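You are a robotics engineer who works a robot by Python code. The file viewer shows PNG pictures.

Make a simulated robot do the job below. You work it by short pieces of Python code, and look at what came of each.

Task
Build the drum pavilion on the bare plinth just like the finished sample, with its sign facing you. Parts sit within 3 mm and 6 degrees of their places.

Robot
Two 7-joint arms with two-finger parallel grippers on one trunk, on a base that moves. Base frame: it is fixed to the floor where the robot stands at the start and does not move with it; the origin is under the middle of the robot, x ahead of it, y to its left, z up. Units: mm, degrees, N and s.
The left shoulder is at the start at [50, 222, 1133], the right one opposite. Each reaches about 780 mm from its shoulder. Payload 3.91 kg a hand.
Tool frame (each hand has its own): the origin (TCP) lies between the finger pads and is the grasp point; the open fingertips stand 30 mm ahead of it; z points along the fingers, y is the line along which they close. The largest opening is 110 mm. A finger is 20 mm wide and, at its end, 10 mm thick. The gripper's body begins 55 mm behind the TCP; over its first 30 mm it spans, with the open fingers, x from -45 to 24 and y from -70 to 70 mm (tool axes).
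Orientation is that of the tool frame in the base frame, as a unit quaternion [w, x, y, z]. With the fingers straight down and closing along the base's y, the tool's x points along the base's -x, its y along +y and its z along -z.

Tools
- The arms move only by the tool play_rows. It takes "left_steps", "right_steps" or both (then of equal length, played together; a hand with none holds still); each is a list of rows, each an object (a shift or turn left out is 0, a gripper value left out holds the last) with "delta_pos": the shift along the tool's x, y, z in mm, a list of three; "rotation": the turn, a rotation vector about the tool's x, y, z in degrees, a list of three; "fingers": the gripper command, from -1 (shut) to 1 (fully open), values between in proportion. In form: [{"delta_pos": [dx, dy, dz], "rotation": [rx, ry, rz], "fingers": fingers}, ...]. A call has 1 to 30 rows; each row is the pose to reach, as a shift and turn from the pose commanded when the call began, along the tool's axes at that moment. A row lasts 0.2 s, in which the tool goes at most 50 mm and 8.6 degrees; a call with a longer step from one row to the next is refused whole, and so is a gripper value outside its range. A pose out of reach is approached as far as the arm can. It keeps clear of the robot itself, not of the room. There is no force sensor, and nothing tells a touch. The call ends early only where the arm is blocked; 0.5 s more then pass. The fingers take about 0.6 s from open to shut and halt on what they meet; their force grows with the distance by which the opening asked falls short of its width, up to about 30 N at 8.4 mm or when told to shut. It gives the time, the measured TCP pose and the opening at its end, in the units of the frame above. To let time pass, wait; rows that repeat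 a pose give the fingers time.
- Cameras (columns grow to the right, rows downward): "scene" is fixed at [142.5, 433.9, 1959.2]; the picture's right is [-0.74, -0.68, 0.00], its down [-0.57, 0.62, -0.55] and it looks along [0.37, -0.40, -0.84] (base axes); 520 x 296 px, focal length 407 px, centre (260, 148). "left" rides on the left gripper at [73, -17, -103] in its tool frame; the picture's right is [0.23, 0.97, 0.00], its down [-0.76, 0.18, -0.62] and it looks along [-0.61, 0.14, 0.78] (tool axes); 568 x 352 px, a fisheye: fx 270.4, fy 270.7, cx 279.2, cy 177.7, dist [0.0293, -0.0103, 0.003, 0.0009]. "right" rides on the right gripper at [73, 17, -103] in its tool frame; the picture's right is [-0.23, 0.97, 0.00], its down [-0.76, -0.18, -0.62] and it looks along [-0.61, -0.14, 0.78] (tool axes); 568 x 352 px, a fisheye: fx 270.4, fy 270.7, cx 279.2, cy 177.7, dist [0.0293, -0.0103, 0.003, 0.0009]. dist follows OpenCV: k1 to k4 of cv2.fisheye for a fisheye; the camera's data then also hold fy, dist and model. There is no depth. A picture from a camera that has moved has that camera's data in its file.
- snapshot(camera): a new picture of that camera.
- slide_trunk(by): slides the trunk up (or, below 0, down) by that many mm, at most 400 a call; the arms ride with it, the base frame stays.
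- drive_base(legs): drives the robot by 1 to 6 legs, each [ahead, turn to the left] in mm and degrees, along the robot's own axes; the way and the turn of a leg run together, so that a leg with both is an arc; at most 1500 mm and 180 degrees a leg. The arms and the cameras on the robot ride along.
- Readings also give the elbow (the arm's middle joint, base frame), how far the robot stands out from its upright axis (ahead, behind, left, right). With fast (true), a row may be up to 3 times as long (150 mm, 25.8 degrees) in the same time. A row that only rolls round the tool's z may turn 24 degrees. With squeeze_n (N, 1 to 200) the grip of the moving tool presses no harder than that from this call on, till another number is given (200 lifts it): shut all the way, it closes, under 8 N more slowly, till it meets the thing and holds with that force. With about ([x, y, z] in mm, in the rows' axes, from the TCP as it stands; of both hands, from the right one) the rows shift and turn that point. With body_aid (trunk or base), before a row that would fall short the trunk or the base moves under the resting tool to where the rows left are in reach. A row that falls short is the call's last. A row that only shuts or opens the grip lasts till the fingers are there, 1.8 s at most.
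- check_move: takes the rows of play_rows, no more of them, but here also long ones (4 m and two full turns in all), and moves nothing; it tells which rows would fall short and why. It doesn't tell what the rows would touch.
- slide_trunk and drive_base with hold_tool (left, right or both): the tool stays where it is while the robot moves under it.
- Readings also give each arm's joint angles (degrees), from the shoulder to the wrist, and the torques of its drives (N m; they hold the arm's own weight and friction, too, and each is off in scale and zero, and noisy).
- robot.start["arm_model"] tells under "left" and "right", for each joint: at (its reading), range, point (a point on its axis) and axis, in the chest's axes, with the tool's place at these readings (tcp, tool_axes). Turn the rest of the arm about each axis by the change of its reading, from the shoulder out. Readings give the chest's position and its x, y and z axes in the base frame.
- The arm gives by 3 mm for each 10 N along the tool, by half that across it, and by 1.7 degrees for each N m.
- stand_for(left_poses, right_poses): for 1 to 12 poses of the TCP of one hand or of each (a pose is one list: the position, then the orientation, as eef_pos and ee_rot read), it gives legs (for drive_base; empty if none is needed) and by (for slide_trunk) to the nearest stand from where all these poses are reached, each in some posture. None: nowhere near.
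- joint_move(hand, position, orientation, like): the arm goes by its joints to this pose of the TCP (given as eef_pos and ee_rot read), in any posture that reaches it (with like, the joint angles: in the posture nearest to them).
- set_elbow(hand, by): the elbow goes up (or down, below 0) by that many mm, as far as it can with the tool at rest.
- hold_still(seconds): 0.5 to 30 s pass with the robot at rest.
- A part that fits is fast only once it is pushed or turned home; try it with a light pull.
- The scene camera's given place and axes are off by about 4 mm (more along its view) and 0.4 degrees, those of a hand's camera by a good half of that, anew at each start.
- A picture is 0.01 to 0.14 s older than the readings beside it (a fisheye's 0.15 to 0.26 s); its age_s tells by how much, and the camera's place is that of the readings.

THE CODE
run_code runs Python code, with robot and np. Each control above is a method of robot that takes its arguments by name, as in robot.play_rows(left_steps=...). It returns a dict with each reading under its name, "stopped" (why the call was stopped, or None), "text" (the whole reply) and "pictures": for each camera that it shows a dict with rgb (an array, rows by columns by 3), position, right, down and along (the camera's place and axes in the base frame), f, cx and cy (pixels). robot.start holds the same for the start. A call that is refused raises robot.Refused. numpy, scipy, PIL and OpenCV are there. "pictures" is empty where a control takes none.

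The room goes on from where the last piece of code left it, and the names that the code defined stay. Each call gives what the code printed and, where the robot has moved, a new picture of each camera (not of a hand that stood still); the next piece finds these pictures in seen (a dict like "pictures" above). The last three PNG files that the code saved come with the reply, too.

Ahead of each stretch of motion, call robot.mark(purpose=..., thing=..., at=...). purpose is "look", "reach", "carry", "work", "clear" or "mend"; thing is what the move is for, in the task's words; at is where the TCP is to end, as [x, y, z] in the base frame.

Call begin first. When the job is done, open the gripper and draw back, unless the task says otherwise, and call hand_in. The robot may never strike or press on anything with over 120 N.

Request:
begin()

```text
The code runs in /workdir/runs/start0.
time_s: 0.0
left_eef_pos: [382.3, 131.8, 1061.3]
left_ee_rot: [0.0, -0.001, 1.0, 0.0]
left_opening: 110.2
left_joint angles: [113.9, 39.9, -95.1, 111.3, -69.2, 93.0, -108.7]
left_joint torques: [11.96, -0.88, 5.49, -1.27, 0.08, -0.07, 0.0]
left_elbow: [270.2, 397.9, 1228.0]
right_eef_pos: [359.9, -183.0, 1108.4]
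right_ee_rot: [0.0, 0.001, 1.0, 0.0]
right_opening: 110.0
right_joint angles: [97.8, 46.2, -65.0, 113.8, -71.3, 115.2, -107.0]
right_joint torques: [10.64, -0.47, 4.18, -1.46, 0.0, 0.02, 0.05]
right_elbow: [266.1, -426.1, 1169.6]
trunk travel left (down, up): [-375.0, 107.0]
robot x, y, heading: [0.4, 1.3, -0.1]
stands out: [427.0, 293.0, 458.0, 493.0]
chest position: [0.1, 0.3, 1132.8]
chest axes: [[1.0, 0.0, 0.0], [0.0, 1.0, 0.0], [0.0, 0.0, 1.0]]
at 0 s; pictures: scene, right, left
```

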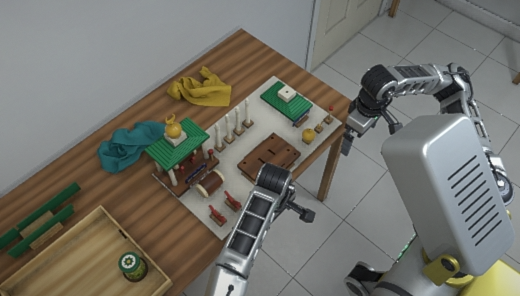

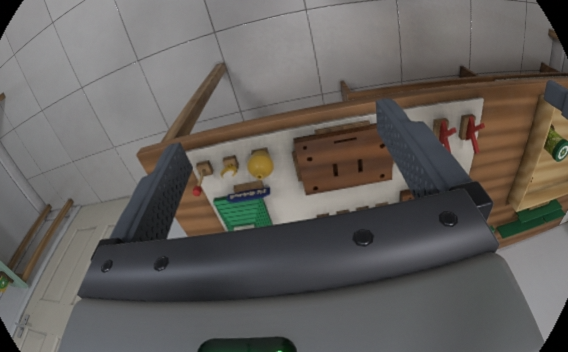

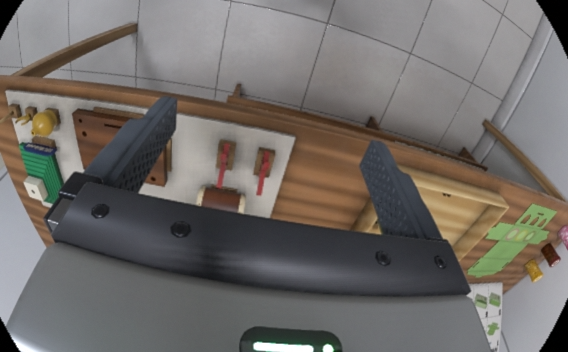

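```python
import cv2, os
from PIL import Image
print(robot.start.keys())
for k,v in robot.start['pictures'].items():
    print(k, {a:(b if a!='rgb' else b.shape) for a,b in v.items()})
print(robot.start['arm_model'])
print(robot.start['text'])
def up(img, box=None, s=4, name='a.png'):
    im=Image.fromarray(img)
    if box: im=im.crop(box)
    im=im.resize((int(im.width*s),int(im.height*s)),Image.BICUBIC)
    im.save(name)
P0=robot.start['pictures']
up(P0['scene']['rgb'],(130,60,360,250),6,'s.png')
up(P0['right']['rgb'],(170,80,500,240),4,'r.png')
up(P0['left']['rgb'],(0,80,320,240),4,'l.png')
print(os.getcwd(), os.listdir('.'))
```

```text
dict_keys(['stopped', 'text', 'time_s', 'left_eef_pos', 'left_ee_rot', 'left_opening', 'left_joint angles', 'left_joint torques', 'left_elbow', 'right_eef_pos', 'right_ee_rot', 'right_opening', 'right_joint angles', 'right_joint torques', 'right_elbow', 'trunk travel left (down, up)', 'robot x, y, heading', 'stands out', 'chest position', 'chest axes', 'pictures', 'arm_model'])
scene {'position': array([ 142.5,  433.9, 1959.2]), 'right': array([-0.7356, -0.6774,  0.    ]), 'down': array([-0.5678,  0.6166, -0.5453]), 'along': array([ 0.3694, -0.4012, -0.8382]), 'f': 406.6, 'cx': 260.0, 'cy': 148.0, 'age_s': 0.095, 'rgb': (296, 520, 3)}
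right {'position': array([ 286.4, -166.3, 1212.1]), 'right': array([2.264e-01, 9.741e-01, 5.000e-04]), 'down': array([ 0.7616, -0.1773,  0.6233]), 'along': array([ 0.6072, -0.1408, -0.782 ]), 'f': 270.4, 'cx': 279.2, 'cy': 177.7, 'fy': 270.7, 'dist': array([ 0.0293, -0.0103,  0.003 ,  0.0009]), 'model': 'fisheye', 'age_s': 0.192, 'rgb': (352, 568, 3)}
left {'position': array([ 308.3,  115.3, 1163.9]), 'right': array([-2.294e-01,  9.733e-01, -2.000e-04]), 'down': array([0.7609, 0.1795, 0.6235]), 'along': array([ 0.6068,  0.1429, -0.7819]), 'f': 270.4, 'cx': 279.2, 'cy': 177.7, 'fy': 270.7, 'dist': array([ 0.0293, -0.0103,  0.003 ,  0.0009]), 'model': 'fisheye', 'age_s': 0.191, 'rgb': (352, 568, 3)}
{'left': {'at': [113.91, 39.93, -95.06, 111.34, -69.24, 93.03, -108.73], 'range': [[-66.0, 170.0], [-23.0, 147.0], [-147.0, 147.0], [2.0, 144.0], [-164.0, 164.0], [-115.0, 115.0], [-172.0, 172.0]], 'point': [[50.0, 157.8, 0.0], [50.0, 222.2, 0.0], [112.6, 279.5, 27.7], [271.0, 398.0, 96.1], [318.3, 317.3, 108.1], [381.5, 132.2, 118.5], [381.5, 132.2, 63.5]], 'axis': [[0.0, -1.0, 0.0], [-0.4053, 0.0, 0.9142], [-0.701, -0.6418, -0.3108], [0.352, 0.0676, -0.9335], [-0.3226, 0.945, -0.0532], [0.9464, 0.3231, 0.0005], [-0.0007, 0.0002, 1.0]], 'slides': [False, False, False, False, False, False, False], 'tcp': [381.6, 132.1, -71.5], 'tool_axes': [[-1.0, -0.002, -0.0007], [-0.002, 1.0, -0.0002], [0.0007, -0.0002, -1.0]]}, 'right': {'at': [97.76, 46.23, -65.02, 113.79, -71.32, 115.16, -107.03], 'range': [[-66.0, 170.0], [-23.0, 147.0], [-147.0, 147.0], [2.0, 144.0], [-164.0, 164.0], [-115.0, 115.0], [-172.0, 172.0]], 'point': [[50.0, -157.8, 0.0], [50.0, -222.2, 0.0], [111.2, -286.7, 8.3], [265.8, -424.6, 37.9], [307.5, -353.0, 83.0], [359.4, -183.6, 166.4], [359.4, -183.5, 111.4]], 'axis':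 [[0.0, -1.0, 0.0], [0.135, 0.0, -0.9908], [0.6855, -0.7221, 0.0934], [-0.4245, -0.2921, 0.857], [0.2647, 0.8651, 0.426], [-0.9562, 0.2927, -0.0002], [0.0005, 0.0008, -1.0]], 'slides': [False, False, False, False, False, False, False], 'tcp': [359.5, -183.4, -23.6], 'tool_axes': [[-1.0, -0.0001, -0.0005], [-0.0001, 1.0, 0.0008], [0.0005, 0.0008, -1.0]]}}
time_s: 0.0
left_eef_pos: [382.3, 131.8, 1061.3]
left_ee_rot: [0.0, -0.001, 1.0, 0.0]
left_opening: 110.2
left_joint angles: [113.9, 39.9, -95.1, 111.3, -69.2, 93.0, -108.7]
left_joint torques: [11.96, -0.88, 5.49, -1.27, 0.08, -0.07, 0.0]
left_elbow: [270.2, 397.9, 1228.0]
right_eef_pos: [359.9, -183.0, 1108.4]
right_ee_rot: [0.0, 0.001, 1.0, 0.0]
right_opening: 110.0
right_joint angles: [97.8, 46.2, -65.0, 113.8, -71.3, 115.2, -107.0]
right_joint torques: [10.64, -0.47, 4.18, -1.46, 0.0, 0.02, 0.05]
right_elbow: [266.1, -426.1, 1169.6]
trunk travel left (down, up): [-375.0, 107.0]
robot x, y, heading: [0.4, 1.3, -0.1]
stands out: [427.0, 293.0, 458.0, 493.0]
chest position: [0.1, 0.3, 1132.8]
chest axes: [[1.0, 0.0, 0.0], [0.0, 1.0, 0.0], [0.0, 0.0, 1.0]]
/workdir/runs/start0 ['now.json', '.link', 'r.png', '.new', '.mark', 's.png', '.shown', 'l.png', 'printed.txt', 'pics']
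at 0 s; pictures: s.png, r.png, l.png
```

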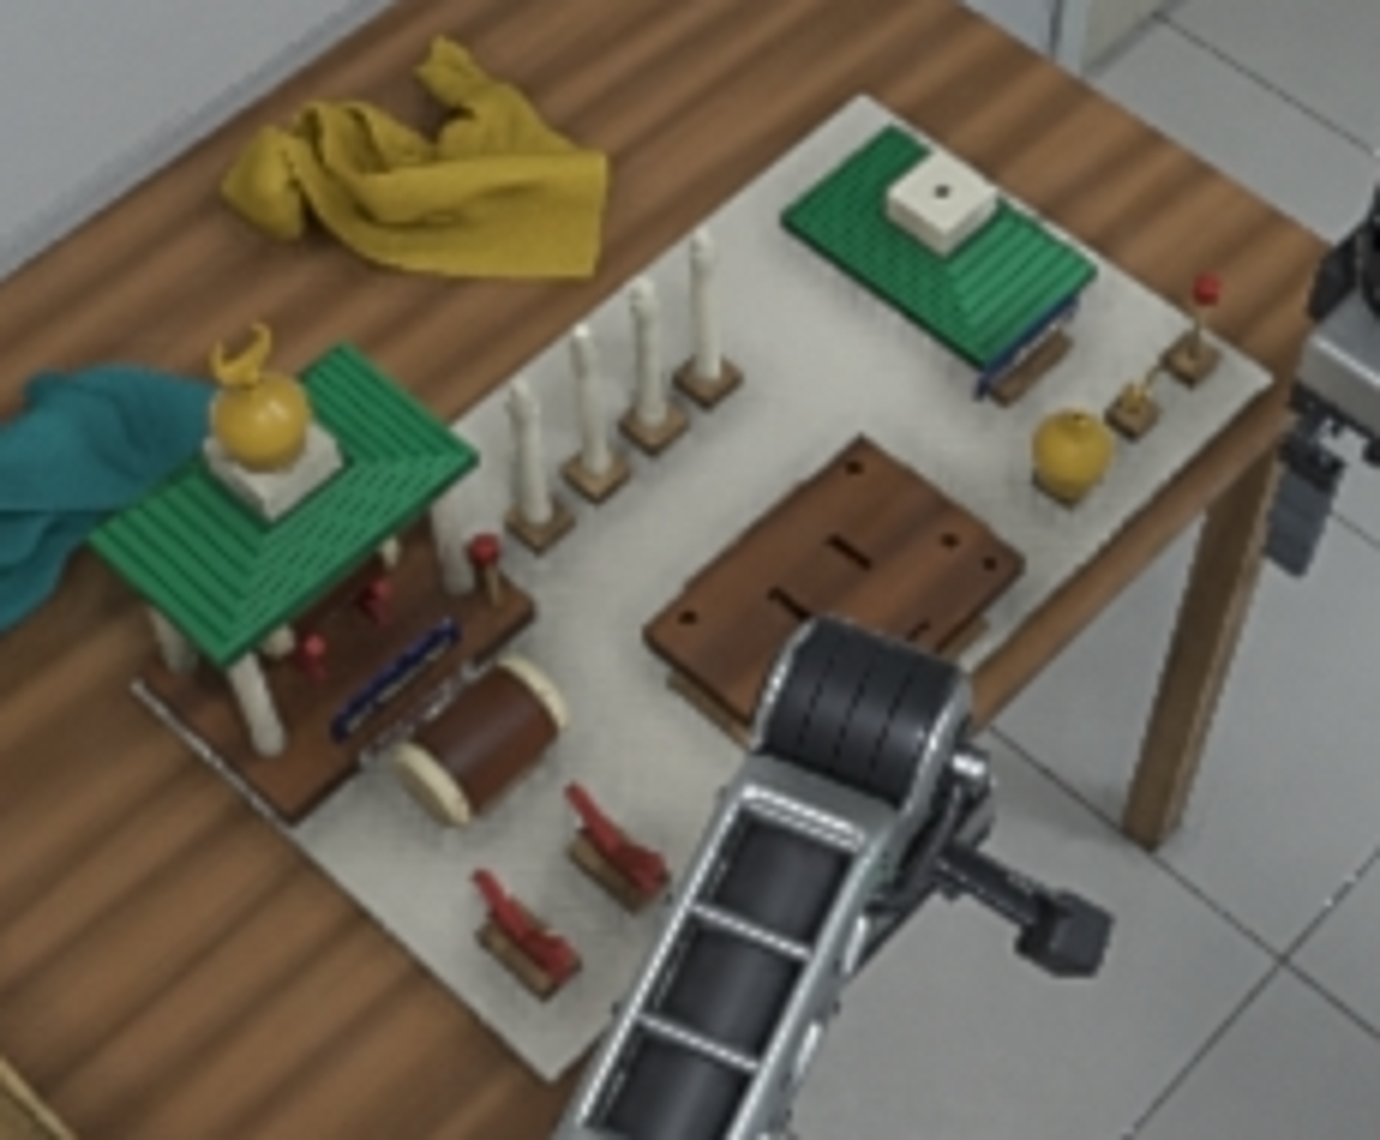

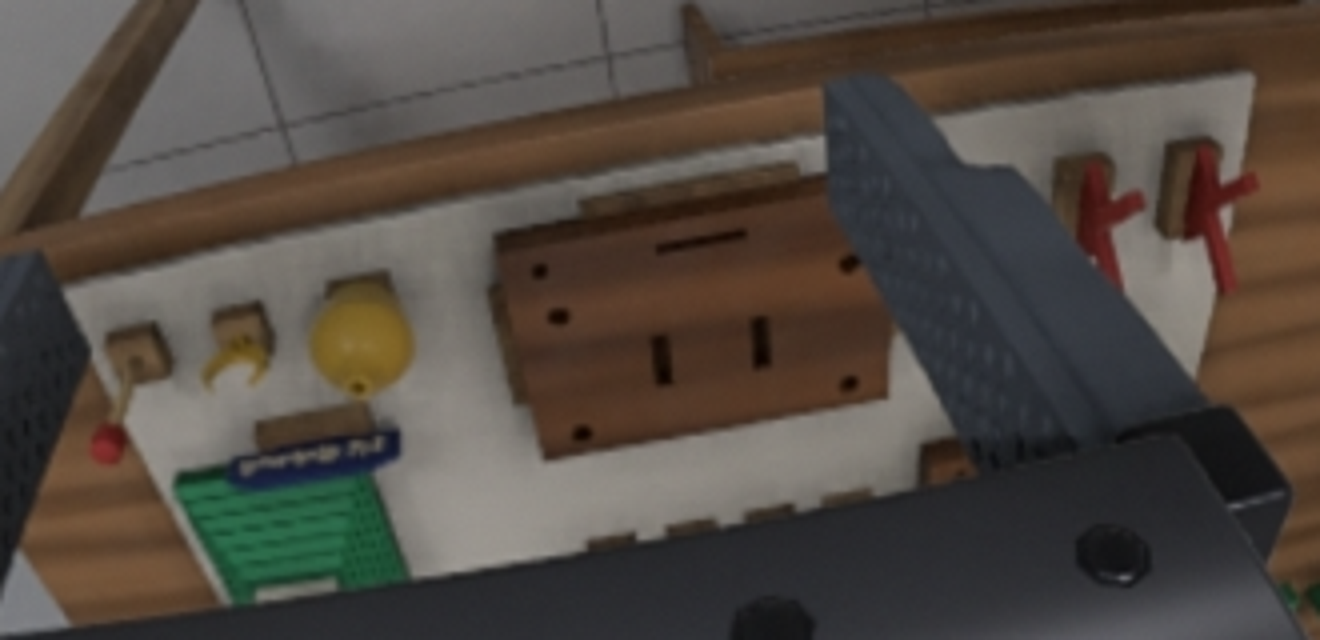

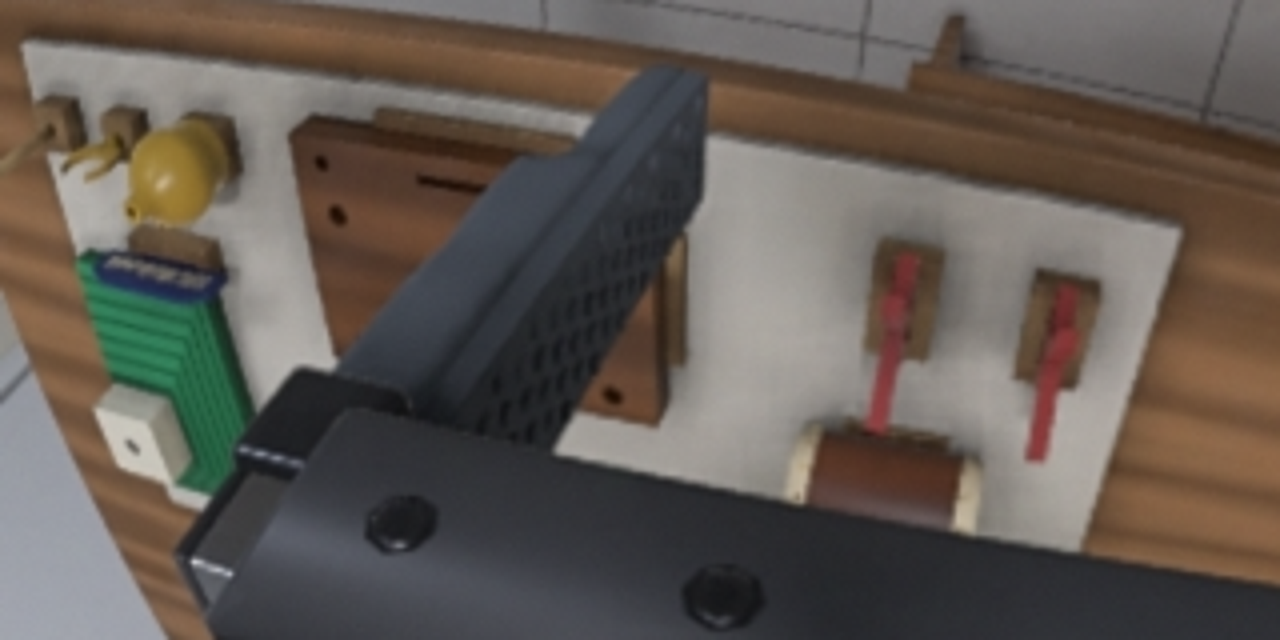

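```python
from scipy.spatial.transform import Rotation as Rot
from scipy.optimize import least_squares
np.set_printoptions(precision=2,suppress=True,linewidth=160)
def camR(c):
    M=np.array([c['right'],c['down'],c['along']],float)
    U,_,Vt=np.linalg.svd(M); return U@Vt
def proj(c,P):
    P=np.atleast_2d(np.array(P,float)); q=(P-c['position'])@camR(c).T
    if c.get('model')=='fisheye':
        r=np.hypot(q[:,0],q[:,1]); th=np.arctan2(r,q[:,2]); k=c['dist']
        td=th*(1+k[0]*th**2+k[1]*th**4+k[2]*th**6+k[3]*th**8)
        s=td/np.maximum(r,1e-9)
        return np.c_[c['cx']+c['f']*q[:,0]*s, c['cy']+c['fy']*q[:,1]*s]
    return np.c_[c['cx']+c['f']*q[:,0]/q[:,2], c['cy']+c['f']*q[:,1]/q[:,2]]
def ray(c,uv):
    uv=np.atleast_2d(np.array(uv,float))
    if c.get('model')=='fisheye':
        x=(uv[:,0]-c['cx'])/c['f']; y=(uv[:,1]-c['cy'])/c['fy']; td=np.hypot(x,y); th=td.copy(); k=c['dist']
        for _ in range(12): th=td/(1+k[0]*th**2+k[1]*th**4+k[2]*th**6+k[3]*th**8)
        s=np.sin(th)/np.maximum(td,1e-9); d=np.c_[x*s,y*s,np.cos(th)]
    else:
        d=np.c_[(uv[:,0]-c['cx'])/c['f'],(uv[:,1]-c['cy'])/c['f'],np.ones(len(uv))]
    d=d@camR(c); return d/np.linalg.norm(d,axis=1)[:,None]
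def onz(c,uv,z):
    d=ray(c,uv); return c['position']+d*((z-c['position'][2])/d[:,2])[:,None]
def tri(obs):
    A=np.zeros((3,3)); b=np.zeros(3)
    for c,uv in obs:
        d=ray(c,uv)[0]; M=np.eye(3)-np.outer(d,d); A+=M; b+=M@c['position']
    X=np.linalg.solve(A,b)
    return X,[ (proj(c,X)[0]-uv).round(1) for c,uv in obs]
def avg(cam,n=8):
    ps=[robot.snapshot(camera=cam)['pictures'][cam] for _ in range(n)]
    c=dict(ps[-1]); st=np.array([p['rgb'] for p in ps],float); c['rgb']=st.mean(0).round().astype(np.uint8); c['sd']=st.std(0).mean()
    return c
A0={k:avg(k,6) for k in ['scene','left','right']}
print({k:v['sd'] for k,v in A0.items()})
print(A0['scene']['position'],A0['left']['position'],A0['right']['position'])
print(open('now.json').read()[:600]); print(os.listdir('pics'))
up(A0['scene']['rgb'],(135,105,245,215),11,'s.png')
up(A0['scene']['rgb'],(245,70,355,180),11,'s2.png')
```

```text
{'scene': np.float64(0.664075021944655), 'left': np.float64(5.268068726146764), 'right': np.float64(5.712847154370766)}
[ 142.5  433.9 1959.2] [ 308.3  115.3 1163.9] [ 286.4 -166.3 1212.1]
{"scene": "pics/001_scene", "right": "pics/001_right", "left": "pics/001_left"}
['001_scene.png', '014_right.json', '001_right.png', '015_right.json', '016_right.json', '000_scene.png', '000_left.json', '006_scene.png', '018_right.png', '001_right.json', '015_right.png', '000_left.png', '002_scene.png', '008_left.png', '007_scene.png', '010_left.json', '019_right.png', '000_scene.json', '013_left.json', '011_left.png', '005_scene.png', '013_left.png', '008_left.json', '016_right.png', '005_scene.json', '012_left.png', '003_scene.json', '003_scene.png', '000_right.png', '011_left.json', '018_right.json', '001_left.png', '009_left.json', '010_left.png', '006_scene.json', '001_left.json', '014_right.png',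 '007_scene.json', '019_right.json', '017_right.json', '004_scene.json', '002_scene.json', '009_left.png', '004_scene.png', '012_left.json', '001_scene.json', '000_right.json', '017_right.png']
at 0 s; pictures: s.png, s2.png
```

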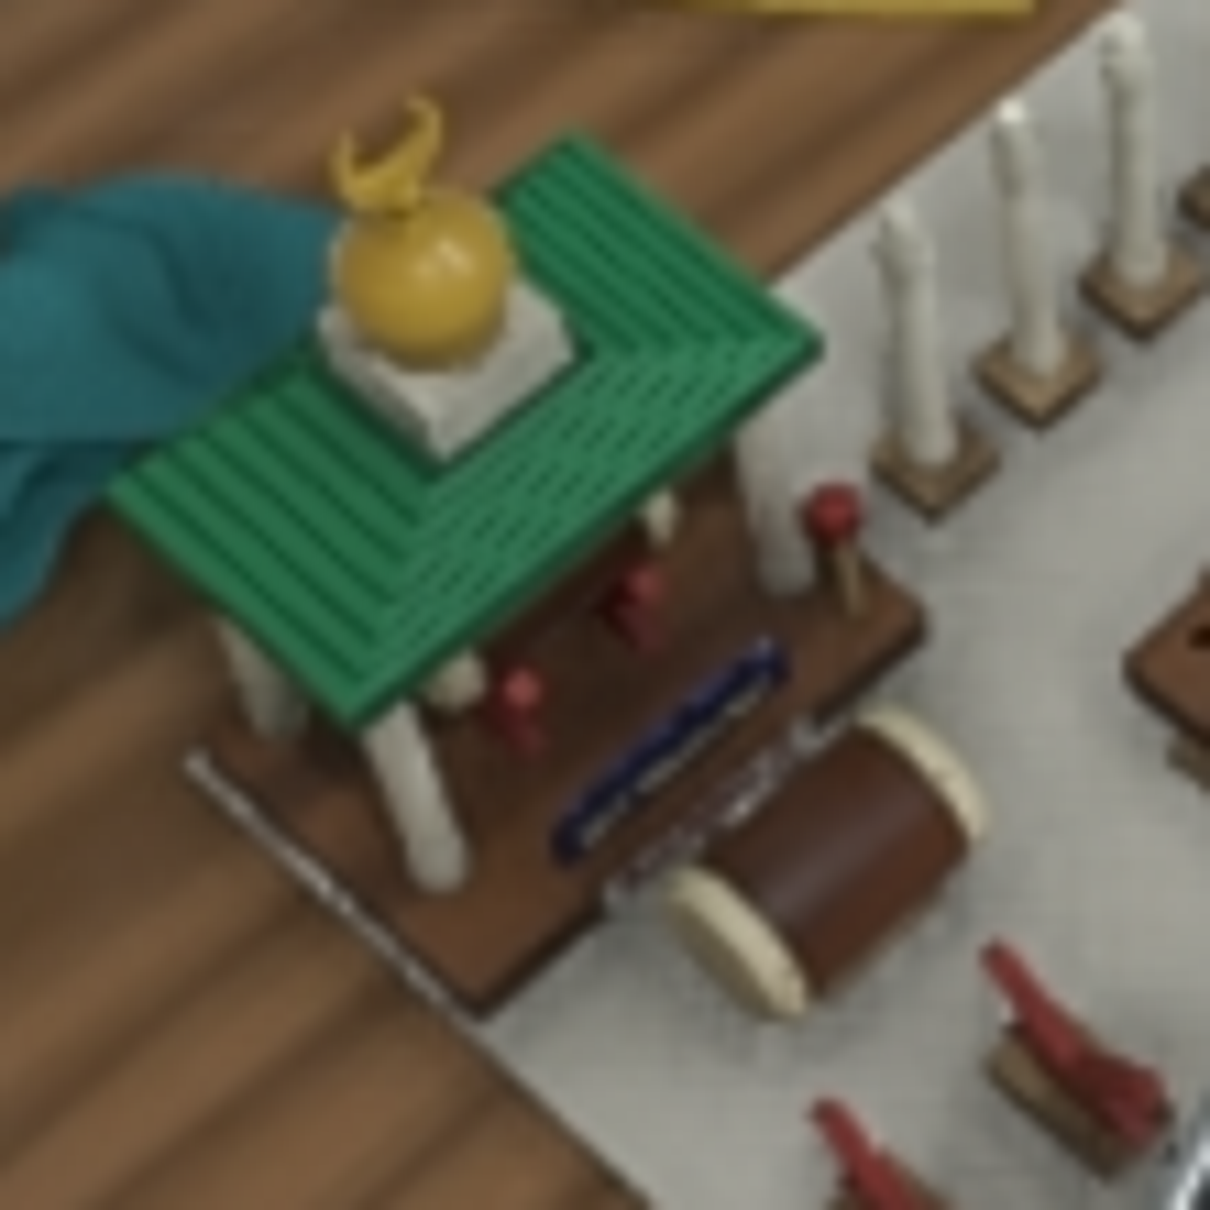

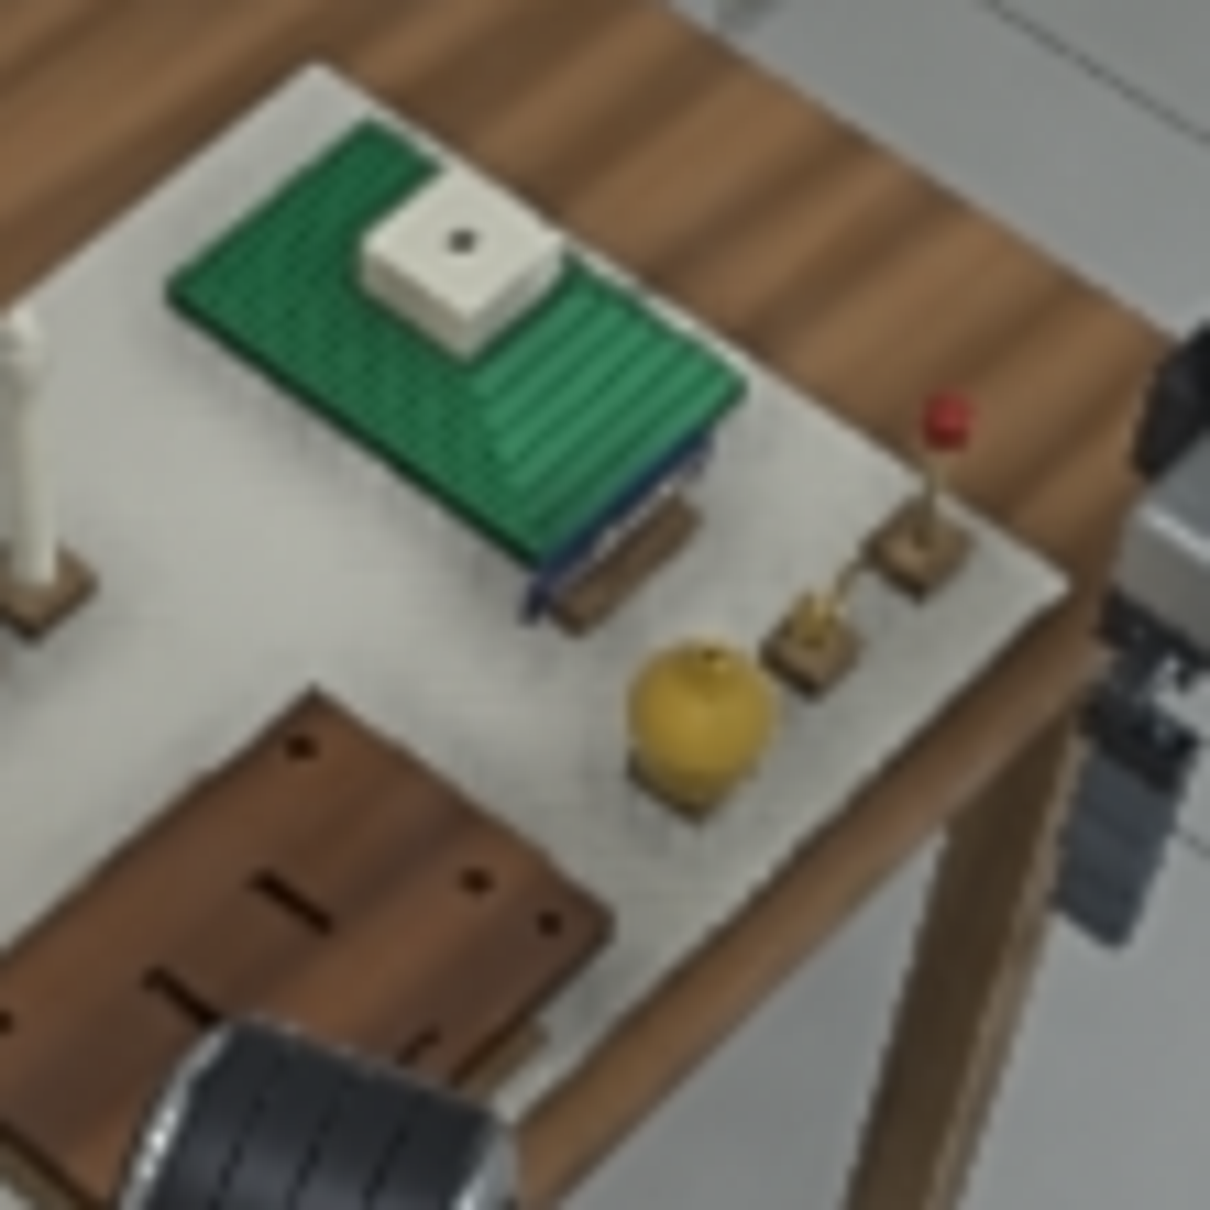

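```python
from PIL import ImageDraw
def view(c,box,s,name,pts=None,grid=10,gain=1.0,lines=None):
    im=Image.fromarray(np.clip(c['rgb']*gain,0,255).astype(np.uint8)).crop(box)
    im=im.resize((int(im.width*s),int(im.height*s)),Image.BICUBIC); d=ImageDraw.Draw(im)
    f=lambda u,v:((u+.5-box[0])*s,(v+.5-box[1])*s)
    if grid:
        for u in range(-(-box[0]//grid)*grid,box[2],grid):
            x=f(u,0)[0]; d.line([x,0,x,8],fill='yellow'); d.text((x+2,8),str(u),fill='yellow')
        for v in range(-(-box[1]//grid)*grid,box[3],grid):
            y=f(0,v)[1]; d.line([0,y,8,y],fill='yellow'); d.text((10,y-5),str(v),fill='yellow')
    if pts is not None:
        for u,v in pts:
            x,y=f(u,v); d.ellipse([x-2,y-2,x+2,y+2],fill='cyan')
    if lines is not None:
        for L in lines:
            d.line([f(u,v) for u,v in L],fill='cyan',width=1)
    im.save(name)
view(A0['right'],(185,110,400,235),6,'r.png',gain=1.3)
view(A0['left'],(0,85,180,215),7,'l.png',gain=1.3)
view(A0['right'],(390,85,500,205),8,'r2.png',gain=1.3)
```

```text
at 0 s; pictures: r.png, l.png, r2.png
```

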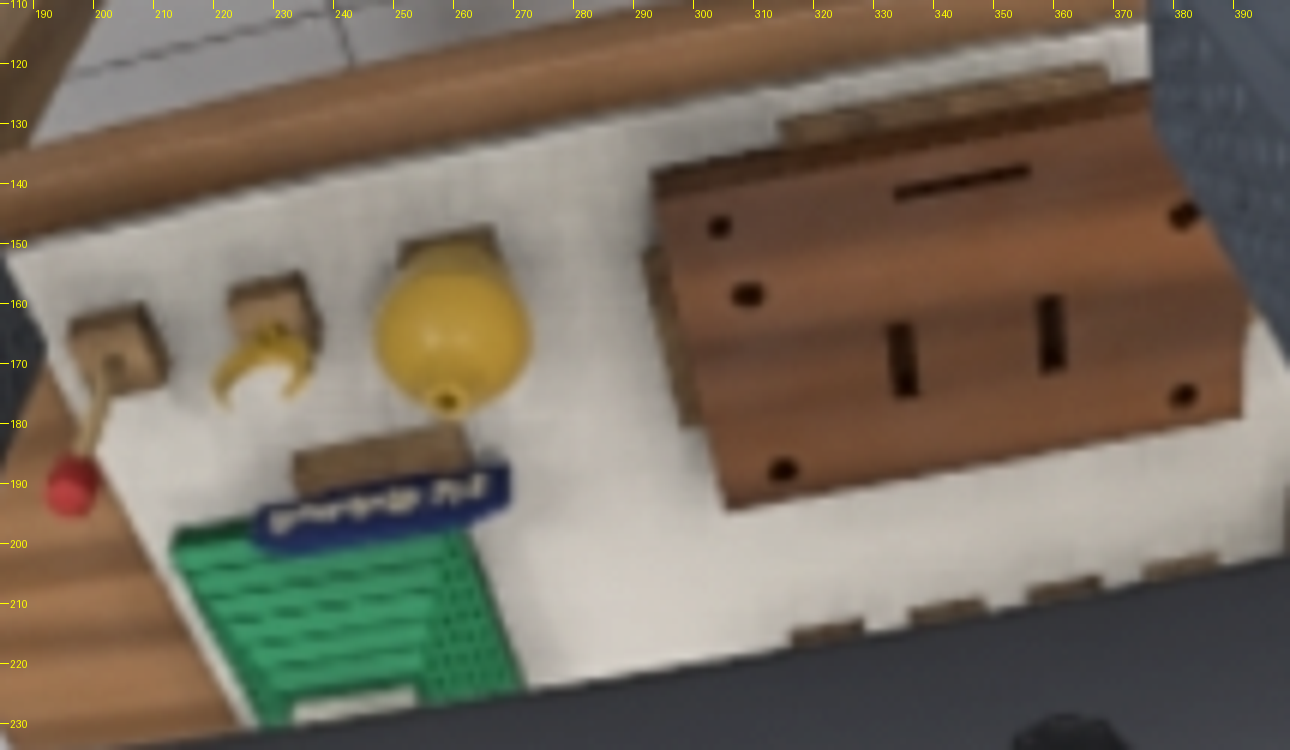

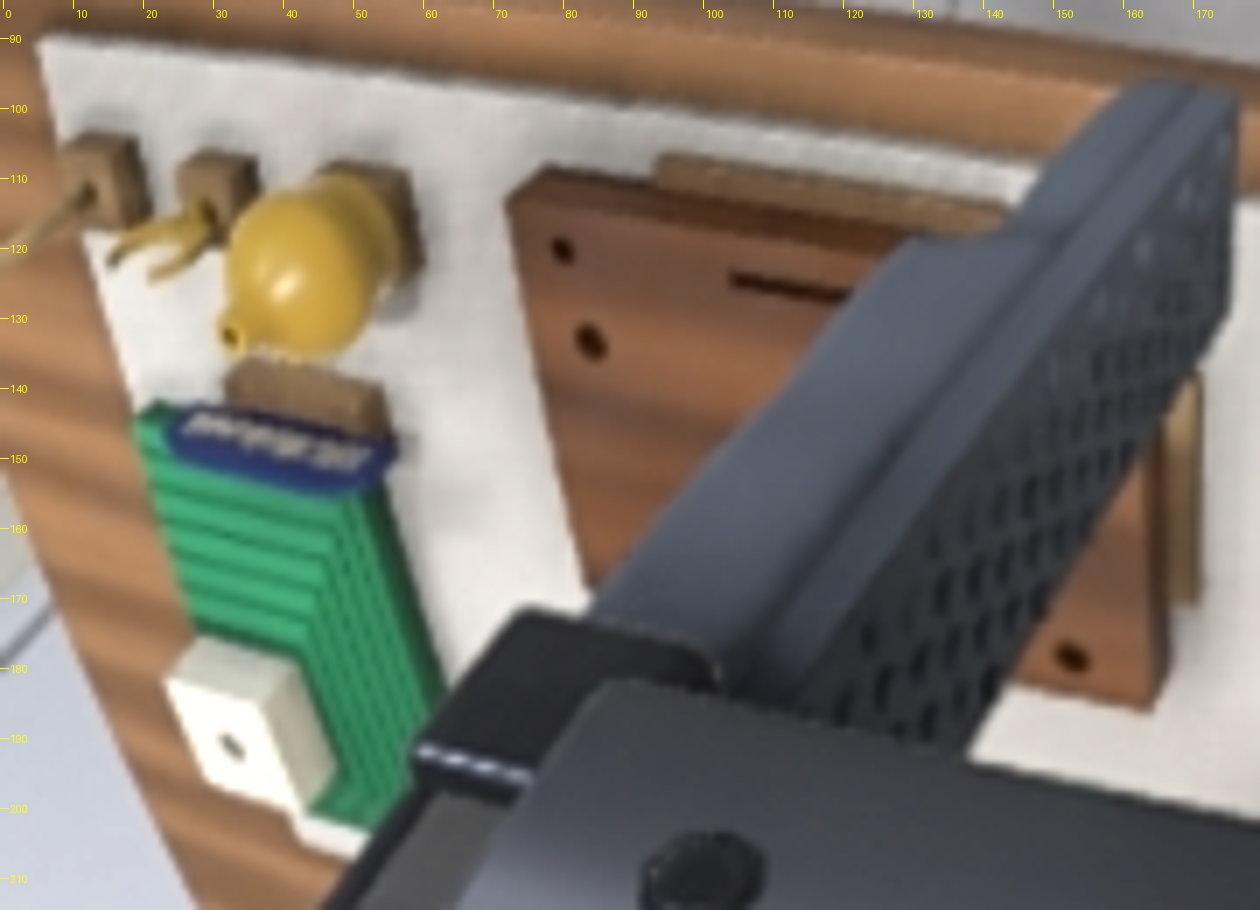

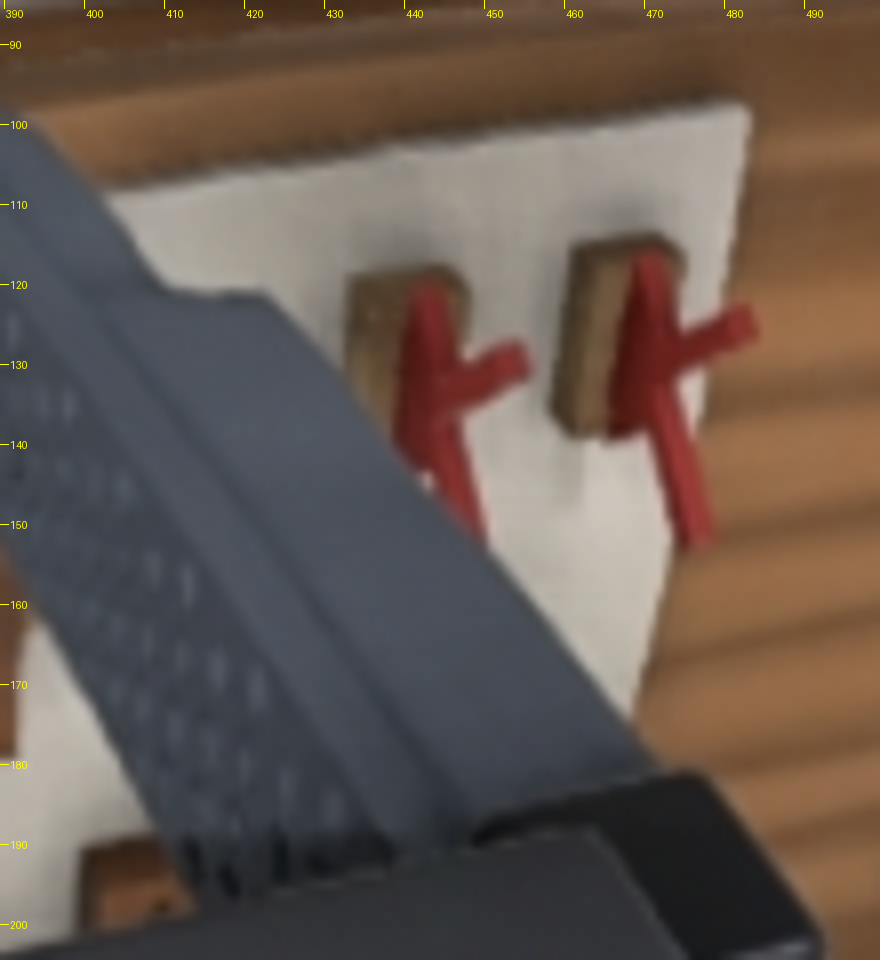

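```python
S,Lc,Rc=A0['scene'],A0['left'],A0['right']
def blob(c,uv,r=4,dark=True):
    g=c['rgb'].astype(float).sum(2); u,v=uv
    for _ in range(3):
        iu,iv=int(round(u)),int(round(v)); yy,xx=np.mgrid[iv-r:iv+r+1,iu-r:iu+r+1]; p=g[iv-r:iv+r+1,iu-r:iu+r+1]
        if not dark: p=-p
        m=np.hypot(xx-u,yy-v)<=r+.3
        bg=np.median(p[m&(np.hypot(xx-u,yy-v)>r-1.2)]); w=np.clip(bg-p-0.25*(bg-p[m].min()),0,None)*m
        u,v=(w*xx).sum()/w.sum(),(w*yy).sum()/w.sum()
    return np.array([u,v])
F={'mal':[(S,(294.4,153.3)),(Rc,(304.3,147.2)),(Lc,(80,120.2))],
'FR':[(S,(287.7,149.6)),(Rc,(309,158.6)),(Lc,(84,133.4))],
'BR':[(S,(271.7,137.4)),(Rc,(315,187.8))],
'BL':[(S,(244.2,162.3)),(Rc,(381.7,175.3)),(Lc,(152.7,178.6))],
'dometop':[(S,(309.1,129)),(Rc,(259,176.3)),(Lc,(32.4,132.4))],
'roofhole':[(S,(286.4,91.4)),(Lc,(32.6,191))]}
F2={}
for k,o in F.items():
    o=[(c,blob(c,uv,2 if k=='dometop' else 3 if c is S else 4)) for c,uv in o]; F2[k]=o
    print(k,[uv.round(1) for c,uv in o],tri(o))
    if len(o)==3: print('   LR',tri(o[1:]))
print('matcorner',tri([(S,(341.8,122.7)),(Rc,(185.3,151.8)),(Lc,(5,89.6))]))
print('mallet head',tri([(S,(330.5,107.8)),(Rc,(196.3,190.3))]))
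```

```text
mal [array([294.5, 153.5]), array([304.5, 147.4]), array([ 79.9, 120.3])] (array([ 546.39, -181.37,  805.21]), [array([1.2, 0.7]), array([-0.6,  0.6]), array([1.2, 2.1])])
   LR (array([ 540.91, -180.02,  809.88]), [array([-0.2, -0.7]), array([-0.1,  0.8])])
FR [array([287.8, 149.6]), array([309.2, 158.7]), array([ 83.9, 133.4])] (array([ 572.69, -177.5 ,  805.2 ]), [array([1.1, 0.8]), array([-0.8,  0.7]), array([1.2, 2.1])])
   LR (array([ 566.45, -175.79,  810.28]), [array([-0.1, -0.7]), array([-0.1,  0.7])])
BR [array([271.6, 137.2]), array([315.1, 188.1])] (array([ 650.7 , -177.43,  801.89]), [array([0.1, 0.9]), array([-0.6,  1.4])])
BL [array([244.1, 162.5]), array([381.9, 175.5]), array([152.7, 178.6])] (array([645.84, -40.7 , 804.86]), [array([1.1, 1. ]), array([-1.2,  1.1]), array([1.5, 1.9])])
   LR (array([636.46, -40.55, 811.89]), [array([-0.1, -0.4]), array([-0.1,  0.4])])
dometop [array([308.4, 129.8]), array([259.2, 176.5]), array([ 32.4, 132.6])] (array([ 556.7 , -263.84,  850.54]), [array([1.7, 0.1]), array([ 0.1, -0.1]), array([1.9, 2.3])])
   LR (array([ 550.74, -262.48,  855.64]), [array([-0.2, -1. ]), array([-0.2,  1. ])])
roofhole [array([286.6,  91.5]), array([ 32.7, 191.3])] (array([ 729.92, -351.69,  835.97]), [array([ 1. , -0.1]), array([1.3, 0.9])])
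matcorner (array([ 512.63, -406.47,  786.01]), [array([1.1, 0.6]), array([-0.2, -0.2]), array([0.5, 2.3])])
mallet head (array([ 565.87, -389.53,  844.79]), [array([-0.,  0.]), array([-0.,  0.])])
at 0 s; pictures: none, as the robot has not moved
```

```python
def s1(x,y): return (135+x/11-.5,105+y/11-.5)
def s2(x,y): return (245+x/11-.5,70+y/11-.5)
def s0(x,y): return (130+x/6-.5,60+y/6-.5)
zt=803
for n,uv,z in [('sample FLcorner',s1(478,995),zt),('sample FRcorner',s1(922,610),zt),('s colFL',s1(438,868),zt),('s colFR',s1(787,575),zt),('s colBL',s1(278,720),zt),('s mal',s1(855,608),zt),
 ('c1 base',s0(540,515),795),('c2 base',s0(598,466),795),('c3',s0(655,418),795),('c4',s0(710,373),795),
 ('mat FL',s0(550,1082),783),('mat BR',s0(862,93),783),('mat FR',s0(1275,378),783),('mat BL',s0(133,683),783),
 ('pl BL',s0(642,632),zt),('pl BR',s0(862,435),zt),('pl FR',s0(1025,560),zt),
 ('t1',s0(620,850),810),('t2',s0(528,938),810),('drum',s0(483,735),815),('table corner',(243,28),782),('table edge',s0(975,720),782)]:
    print(n,onz(S,uv,z)[0])
def height(c,uv,xy):
    d=ray(c,uv)[0]; t=np.dot(np.array(xy)-c['position'][:2],d[:2])/np.dot(d[:2],d[:2]); return c['position']+t*d
b=onz(S,s0(540,515),795)[0]; print('col top',height(S,s0(520,382),b[:2]))
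a=onz(S,s1(787,575),zt)[0]; b=onz(S,s1(278,720),zt)[0]; m=(a+b)/2; print('sample centre',m)
print('cres tips',height(S,s1(385,115),m[:2]),'dome ctr',height(S,s1(425,275),m[:2]),'block top',height(S,s1(445,335),m[:2]))
QD=[0,0,1,0]
print(robot.stand_for(left_poses=[[570,100,850]+QD,[740,-60,900]+QD,[650,-40,900]+QD,[600,-90,850]+QD],right_poses=[[740,-350,850]+QD,[740,-180,900]+QD,[560,-390,850]+QD,[610,-110,1030]+QD]))
```

```text
sample FLcorner [722.74 185.93 803.  ]
sample FRcorner [721.94   9.45 803.  ]
s colFL [762.52 166.65 803.  ]
s colFR [761.1   28.57 803.  ]
s colBL [835.52 166.2  803.  ]
s mal [737.37  22.7  803.  ]
c1 base [765.16 -37.2  795.  ]
c2 base [764.84 -83.73 795.  ]
c3 [ 764.44 -130.6   795.  ]
c4 [ 763.37 -176.31  795.  ]
mat FL [523.5  192.63 783.  ]
mat BR [ 853.52 -414.21  783.  ]
mat FR [ 517.97 -409.4   783.  ]
mat BL [857.26 188.1  783.  ]
pl BL [664.2  -18.07 803.  ]
pl BR [ 663.33 -199.4   803.  ]
pl FR [ 539.01 -197.15  803.  ]
t1 [577.53  86.07 810.  ]
t2 [577.3  152.54 810.  ]
drum [676.37  89.13 815.  ]
table corner [1129.31 -530.47  782.  ]
table edge [ 500.18 -109.88  782.  ]
col top [765.11 -37.26 922.46]
sample centre [798.31  97.38 803.  ]
cres tips [ 796.8    94.47 1062.49] dome ctr [797.79  96.39 994.26] block top [797.61  96.03 966.25]
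{'stopped': None, 'text': 'legs: [[0.0, -14.0], [309.2, 0.0], [0.0, 14.0]]\nby: 0.0', 'legs': [[0.0, -14.0], [309.2, 0.0], [0.0, 14.0]], 'by': 0.0, 'pictures': {}}
at 0 s; pictures: scene
```

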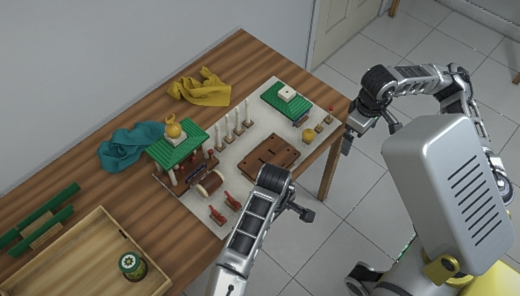

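```python
view(Rc,(300,40,568,130),5,'r.png',gain=1.5,grid=20)
view(Lc,(200,60,520,190),4,'l.png',gain=1.5,grid=20)
view(S,(290,100,520,296),5,'s.png',gain=1.4,grid=20)
```

```text
at 0 s; pictures: r.png, l.png, s.png
```

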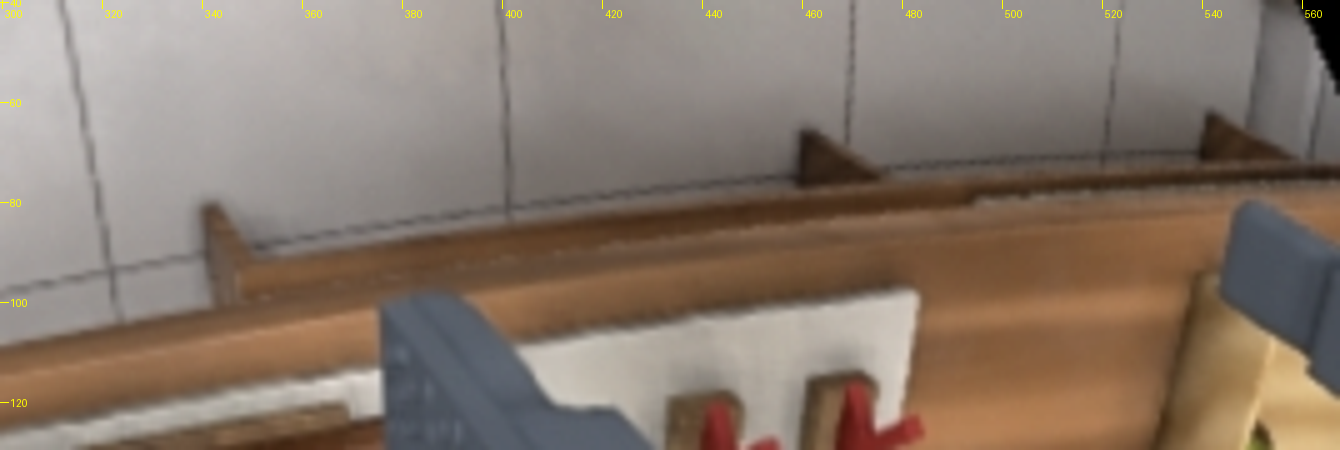

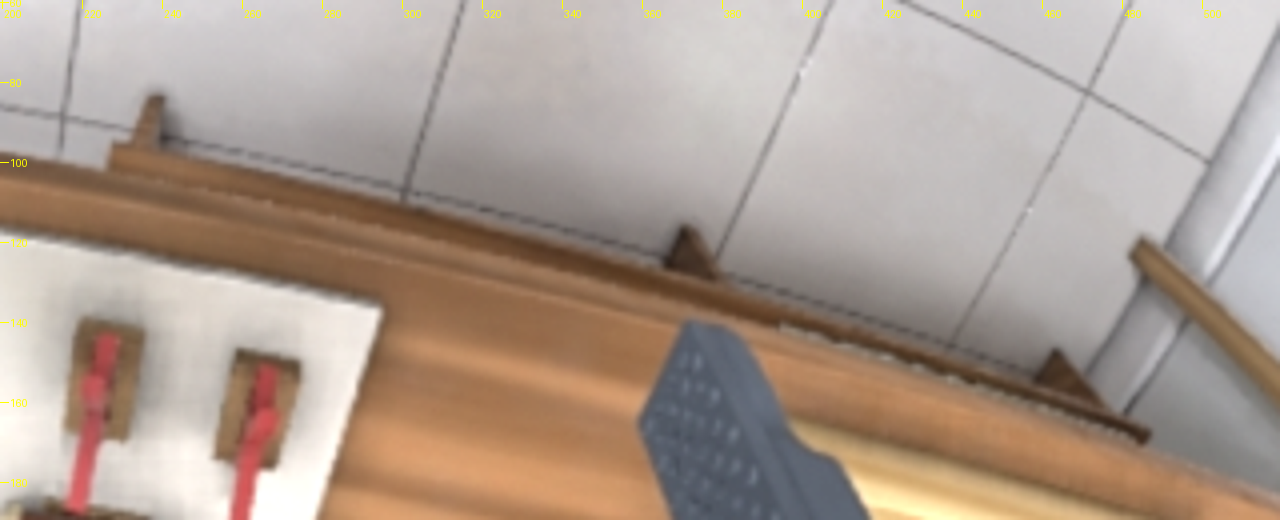

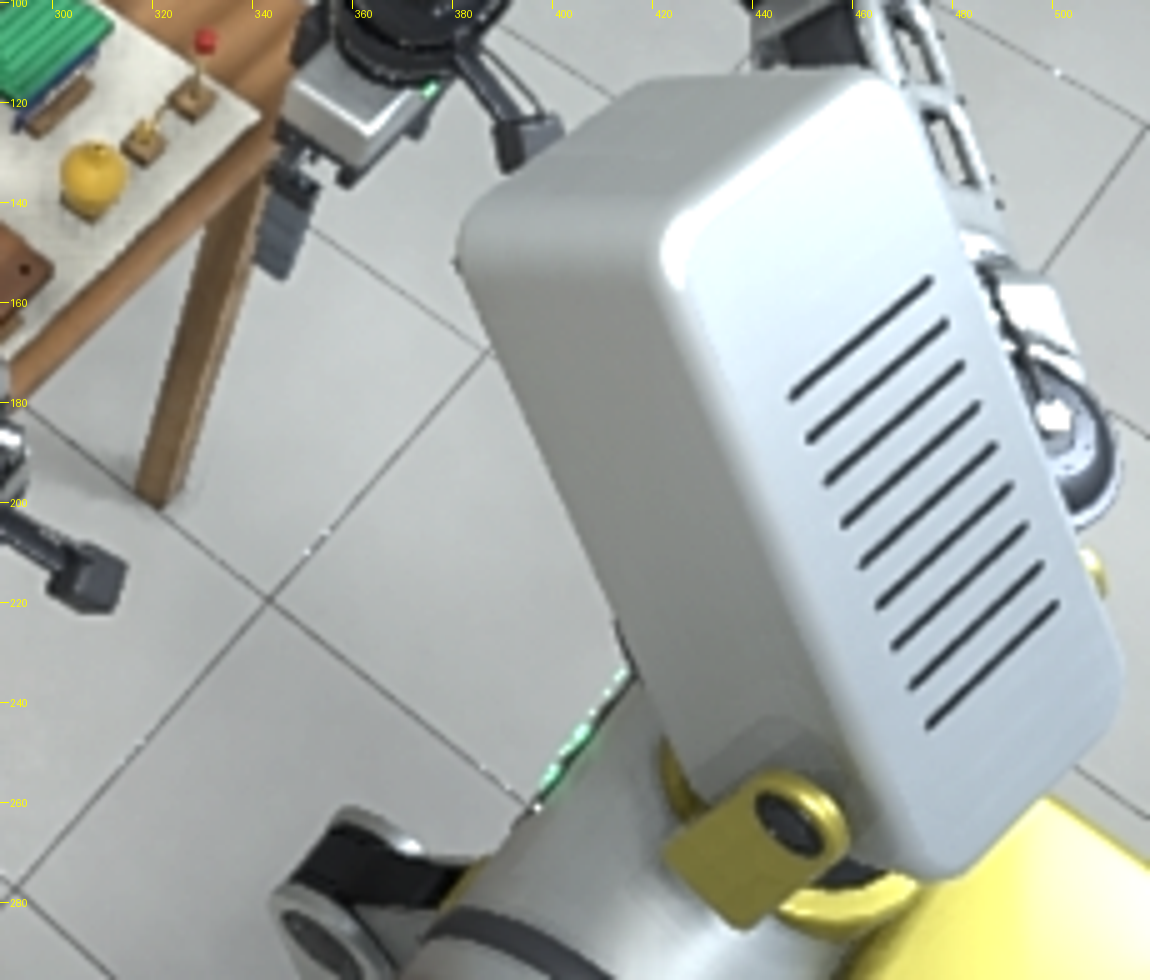

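```python
print(tri([(Rc,(341.5,80.5)),(Lc,(238,83.5))]),tri([(Rc,(461,65.5)),(Lc,(371,115.5))]),tri([(Rc,(341.5,92)),(Lc,(227.5,95.5))]))
print('leg',onz(S,(321,201),0))
AM=robot.start['arm_model']
def fk(h,q):
    m=AM[h]; R=np.eye(3); t=np.zeros(3); pts=[]
    for i in range(7):
        a=np.array(m['axis'][i],float); a/=np.linalg.norm(a); p=np.array(m['point'][i])
        pts.append(R@p+t)
        Ri=Rot.from_rotvec(a*np.radians(q[i]-m['at'][i])).as_matrix()
        t=R@(p-Ri@p)+t; R=R@Ri
    return R@np.array(m['tcp'])+t, R@np.array(m['tool_axes']).T, np.array(pts)
RD=np.diag([-1.,1,-1])
def Ryaw(d): return Rot.from_euler('z',d,degrees=True).as_matrix()@RD
def ik(h,p,R,q0=None):
    m=AM[h]; q0=np.array(m['at'] if q0 is None else q0,float); lo,hi=np.array(m['range']).T
    def f(q):
        a,b,_=fk(h,q); return np.r_[a-p,300*Rot.from_matrix(b@R.T).as_rotvec(),0.01*(q-q0)]
    r=least_squares(f,np.clip(q0,lo+1.01,hi-1.01),bounds=(lo+1,hi-1)); return r.x,np.linalg.norm(r.fun[:6])
for st in [(220,0),(250,0),(250,-60)]:
    print(st)
    for h,p,y in [('left',(577,152,830),0),('left',(608,-85,850),0),('left',(608,-130,850),0),('left',(676,89,830),0),('left',(765,-37,900),0),('left',(765,-84,900),0),('left',(568,-40,910),0),('right',(765,-130,900),0),('right',(765,-176,900),0),('right',(735,-352,840),0),('right',(735,-352,840),45),('right',(735,-352,840),-45),('right',(608,-108,970),90),('right',(608,-108,970),-90),('right',(608,-108,1080),90),('right',(608,-108,1080),-90),('right',(560,-390,840),0),('right',(540,-108,840),90),('right',(540,-108,840),-90)]:
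        q,e=ik(h,np.array(p)-[st[0],st[1],1133],Ryaw(y)); print('  ',h,p,y,q.round(0),round(e,1))
```

```text
(array([724.8 ,  26.9 ,  15.23]), [array([0. , 0.1]), array([ 0. , -0.1])]) (array([724.02, 664.66,  18.89]), [array([0. , 0.4]), array([ 0.1, -0.4])]) (array([737.76,   1.93, 131.97]), [array([0.2, 1. ]), array([ 0.2, -1.1])])
leg [[ 541.16 -476.26   -0.  ]]
(220, 0)
   left (577, 152, 830) 0 [  89.   43. -112.  118. -102.   70. -102.] 0.0
   left (608, -85, 850) 0 [  89.   -3. -107.   83.  -89.   73.  -95.] 0.0
   left (608, -130, 850) 0 [  89.  -12. -107.   72.  -86.   74.  -96.] 0.0
   left (676, 89, 830) 0 [  88.   25. -109.   90.  -92.   70. -114.] 0.0
   left (765, -37, 900) 0 [  91.   -7. -104.   42.  -79.   81. -131.] 0.0
   left (765, -84, 900) 0 [  88.  -22. -104.   20.  -79.   84. -138.] 0.0
   left (568, -40, 910) 0 [  97.    7. -103.  102.  -86.   77.  -86.] 0.0
   right (765, -130, 900) 0 [  82.   23.  -84.   69.  -98.   90. -135.] 0.0
   right (765, -176, 900) 0 [  81.   30.  -83.   71.  -98.   90. -139.] 0.0
   right (735, -352, 840) 0 [  73.   51.  -83.   73.  -98.   81. -158.] 0.0
   right (735, -352, 840) 45 [ 110.   45. -143.   95.  -90.   50. -171.] 82.5
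   right (735, -352, 840) -45 [  72.   51.  -82.   73.  -99.   82. -113.] 0.0
   right (608, -108, 970) 90 [  97.   32.  -92.  123.  -90.   91. -171.] 72.6
   right (608, -108, 970) -90 [ 83.  35. -77. 113. -92. 101. -13.] 0.0
   right (608, -108, 1080) 90 [  91.   28.  -64.  117.  -78.  114. -171.] 69.8
   right (608, -108, 1080) -90 [101.  34. -77. 107. -75. 105. -14.] 0.0
   right (560, -390, 840) 0 [  70.   85.  -90.  115. -100.   73. -149.] 0.0
   right (540, -108, 840) 90 [ 120.   12. -146.  125.  -90.   35. -171.] 7.5
   right (540, -108, 840) -90 [  57.   38.  -77.  124. -116.   97.   -8.] 0.0
(250, 0)
   left (577, 152, 830) 0 [  88.   45. -113.  125. -105.   71.  -97.] 0.0
   left (608, -85, 850) 0 [  89.   -2. -107.   89.  -90.   73.  -88.] 0.0
   left (608, -130, 850) 0 [  89.  -11. -107.   79.  -88.   73.  -90.] 0.0
   left (676, 89, 830) 0 [  88.   27. -110.   98.  -94.   70. -108.] 0.0
   left (765, -37, 900) 0 [  92.   -2. -104.   57.  -80.   80. -122.] 0.0
   left (765, -84, 900) 0 [  91.  -12. -104.   44.  -79.   81. -125.] 0.0
   left (568, -40, 910) 0 [  97.    7. -103.  108.  -87.   77.  -80.] 0.0
   right (765, -130, 900) 0 [  81.   28.  -84.   79.  -99.   90. -129.] 0.0
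   right (765, -176, 900) 0 [  80.   34.  -83.   82.  -98.   90. -133.] 0.0
   right (735, -352, 840) 0 [  72.   57.  -83.   83.  -99.   81. -154.] 0.0
   right (735, -352, 840) 45 [ 113.   47. -146.   99.  -90.   49. -171.] 70.7
   right (735, -352, 840) -45 [  71.   57.  -81.   83.  -99.   81. -109.] 0.0
   right (608, -108, 970) 90 [  90.   33.  -84.  126.  -90.   97. -171.] 54.4
   right (608, -108, 970) -90 [ 83.  37. -77. 120. -91. 101.  -8.] 0.0
   right (608, -108, 1080) 90 [  91.   29.  -63.  120.  -76.  114. -171.] 49.0
   right (608, -108, 1080) -90 [103.  36. -78. 113. -72. 104.  -9.] 0.0
   right (560, -390, 840) 0 [  70.   90.  -92.  120. -101.   72. -147.] 0.0
   right (540, -108, 840) 90 [  99.   32. -123.  130. -103.   64. -171.] 0.0
   right (540, -108, 840) -90 [  54.   38.  -77.  130. -118.   99.   -4.] 0.0
(250, -60)
   left (577, 152, 830) 0 [  90.   57. -115.  127. -106.   70. -108.] 0.0
   left (608, -85, 850) 0 [  90.    9. -107.  100.  -94.   73.  -88.] 0.0
   left (608, -130, 850) 0 [  89.    1. -107.   92.  -91.   73.  -88.] 0.0
   left (676, 89, 830) 0 [  89.   37. -111.  102.  -95.   69. -114.] 0.0
   left (765, -37, 900) 0 [  93.    9. -104.   68.  -82.   79. -122.] 0.0
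   left (765, -84, 900) 0 [  92.    1. -104.   60.  -81.   79. -122.] 0.0
   left (568, -40, 910) 0 [  97.   19. -103.  118.  -89.   77.  -82.] 0.0
   right (765, -130, 900) 0 [  81.   18.  -85.   74.  -99.   90. -124.] 0.0
   right (765, -176, 900) 0 [  81.   26.  -84.   78.  -99.   90. -128.] 0.0
   right (735, -352, 840) 0 [  72.   51.  -84.   87. -101.   82. -144.] 0.0
   right (735, -352, 840) 45 [ 104.   46. -131.   97.  -90.   58. -171.] 46.9
   right (735, -352, 840) -45 [  71.   51.  -82.   87. -102.   83.  -99.] 0.0
   right (608, -108, 970) 90 [  90.   24.  -84.  118.  -90.   96. -171.] 36.8
   right (608, -108, 970) -90 [ 84.  25. -78. 113. -92. 101.  -2.] 0.0
   right (608, -108, 1080) 90 [  91.   19.  -64.  112.  -79.  114. -171.] 32.6
   right (608, -108, 1080) -90 [104.  24. -79. 107. -72. 102.  -4.] 0.0
   right (560, -390, 840) 0 [  69.   83.  -90.  126. -105.   75. -134.] 0.0
   right (540, -108, 840) 90 [  75.   26.  -98.  123. -109.   86. -171.] 0.0
   right (540, -108, 840) -90 [  55.   25.  -79.  123. -119.  103.    1.] 0.0
at 0 s; pictures: none, as the robot has not moved
```

```python
def ony(c,uv,y):
    d=ray(c,uv)[0]; return c['position']+d*(y-c['position'][1])/d[1]
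for y in (60,90,120): print(y,ony(S,(344,280),y),ony(S,(359,261),-y),ony(S,(403,246),0))
# table front edge
print(onz(Rc,[(200,128),(250,116),(300,108.5),(420,91)],788))
```

```text
60 [178.79  60.   845.79] [183.15 -60.   720.8 ] [ 119.36    0.   1101.95]
90 [175.88  90.   935.12] [185.62 -90.   645.58] [ 119.36    0.   1101.95]
120 [ 172.97  120.   1024.46] [ 188.09 -120.    570.36] [ 119.36    0.   1101.95]
[[ 471.5  -356.07  788.  ]
 [ 471.81 -260.93  788.  ]
 [ 477.6  -174.3   788.  ]
 [ 481.85   43.25  788.  ]]
at 0 s; pictures: none, as the robot has not moved
```

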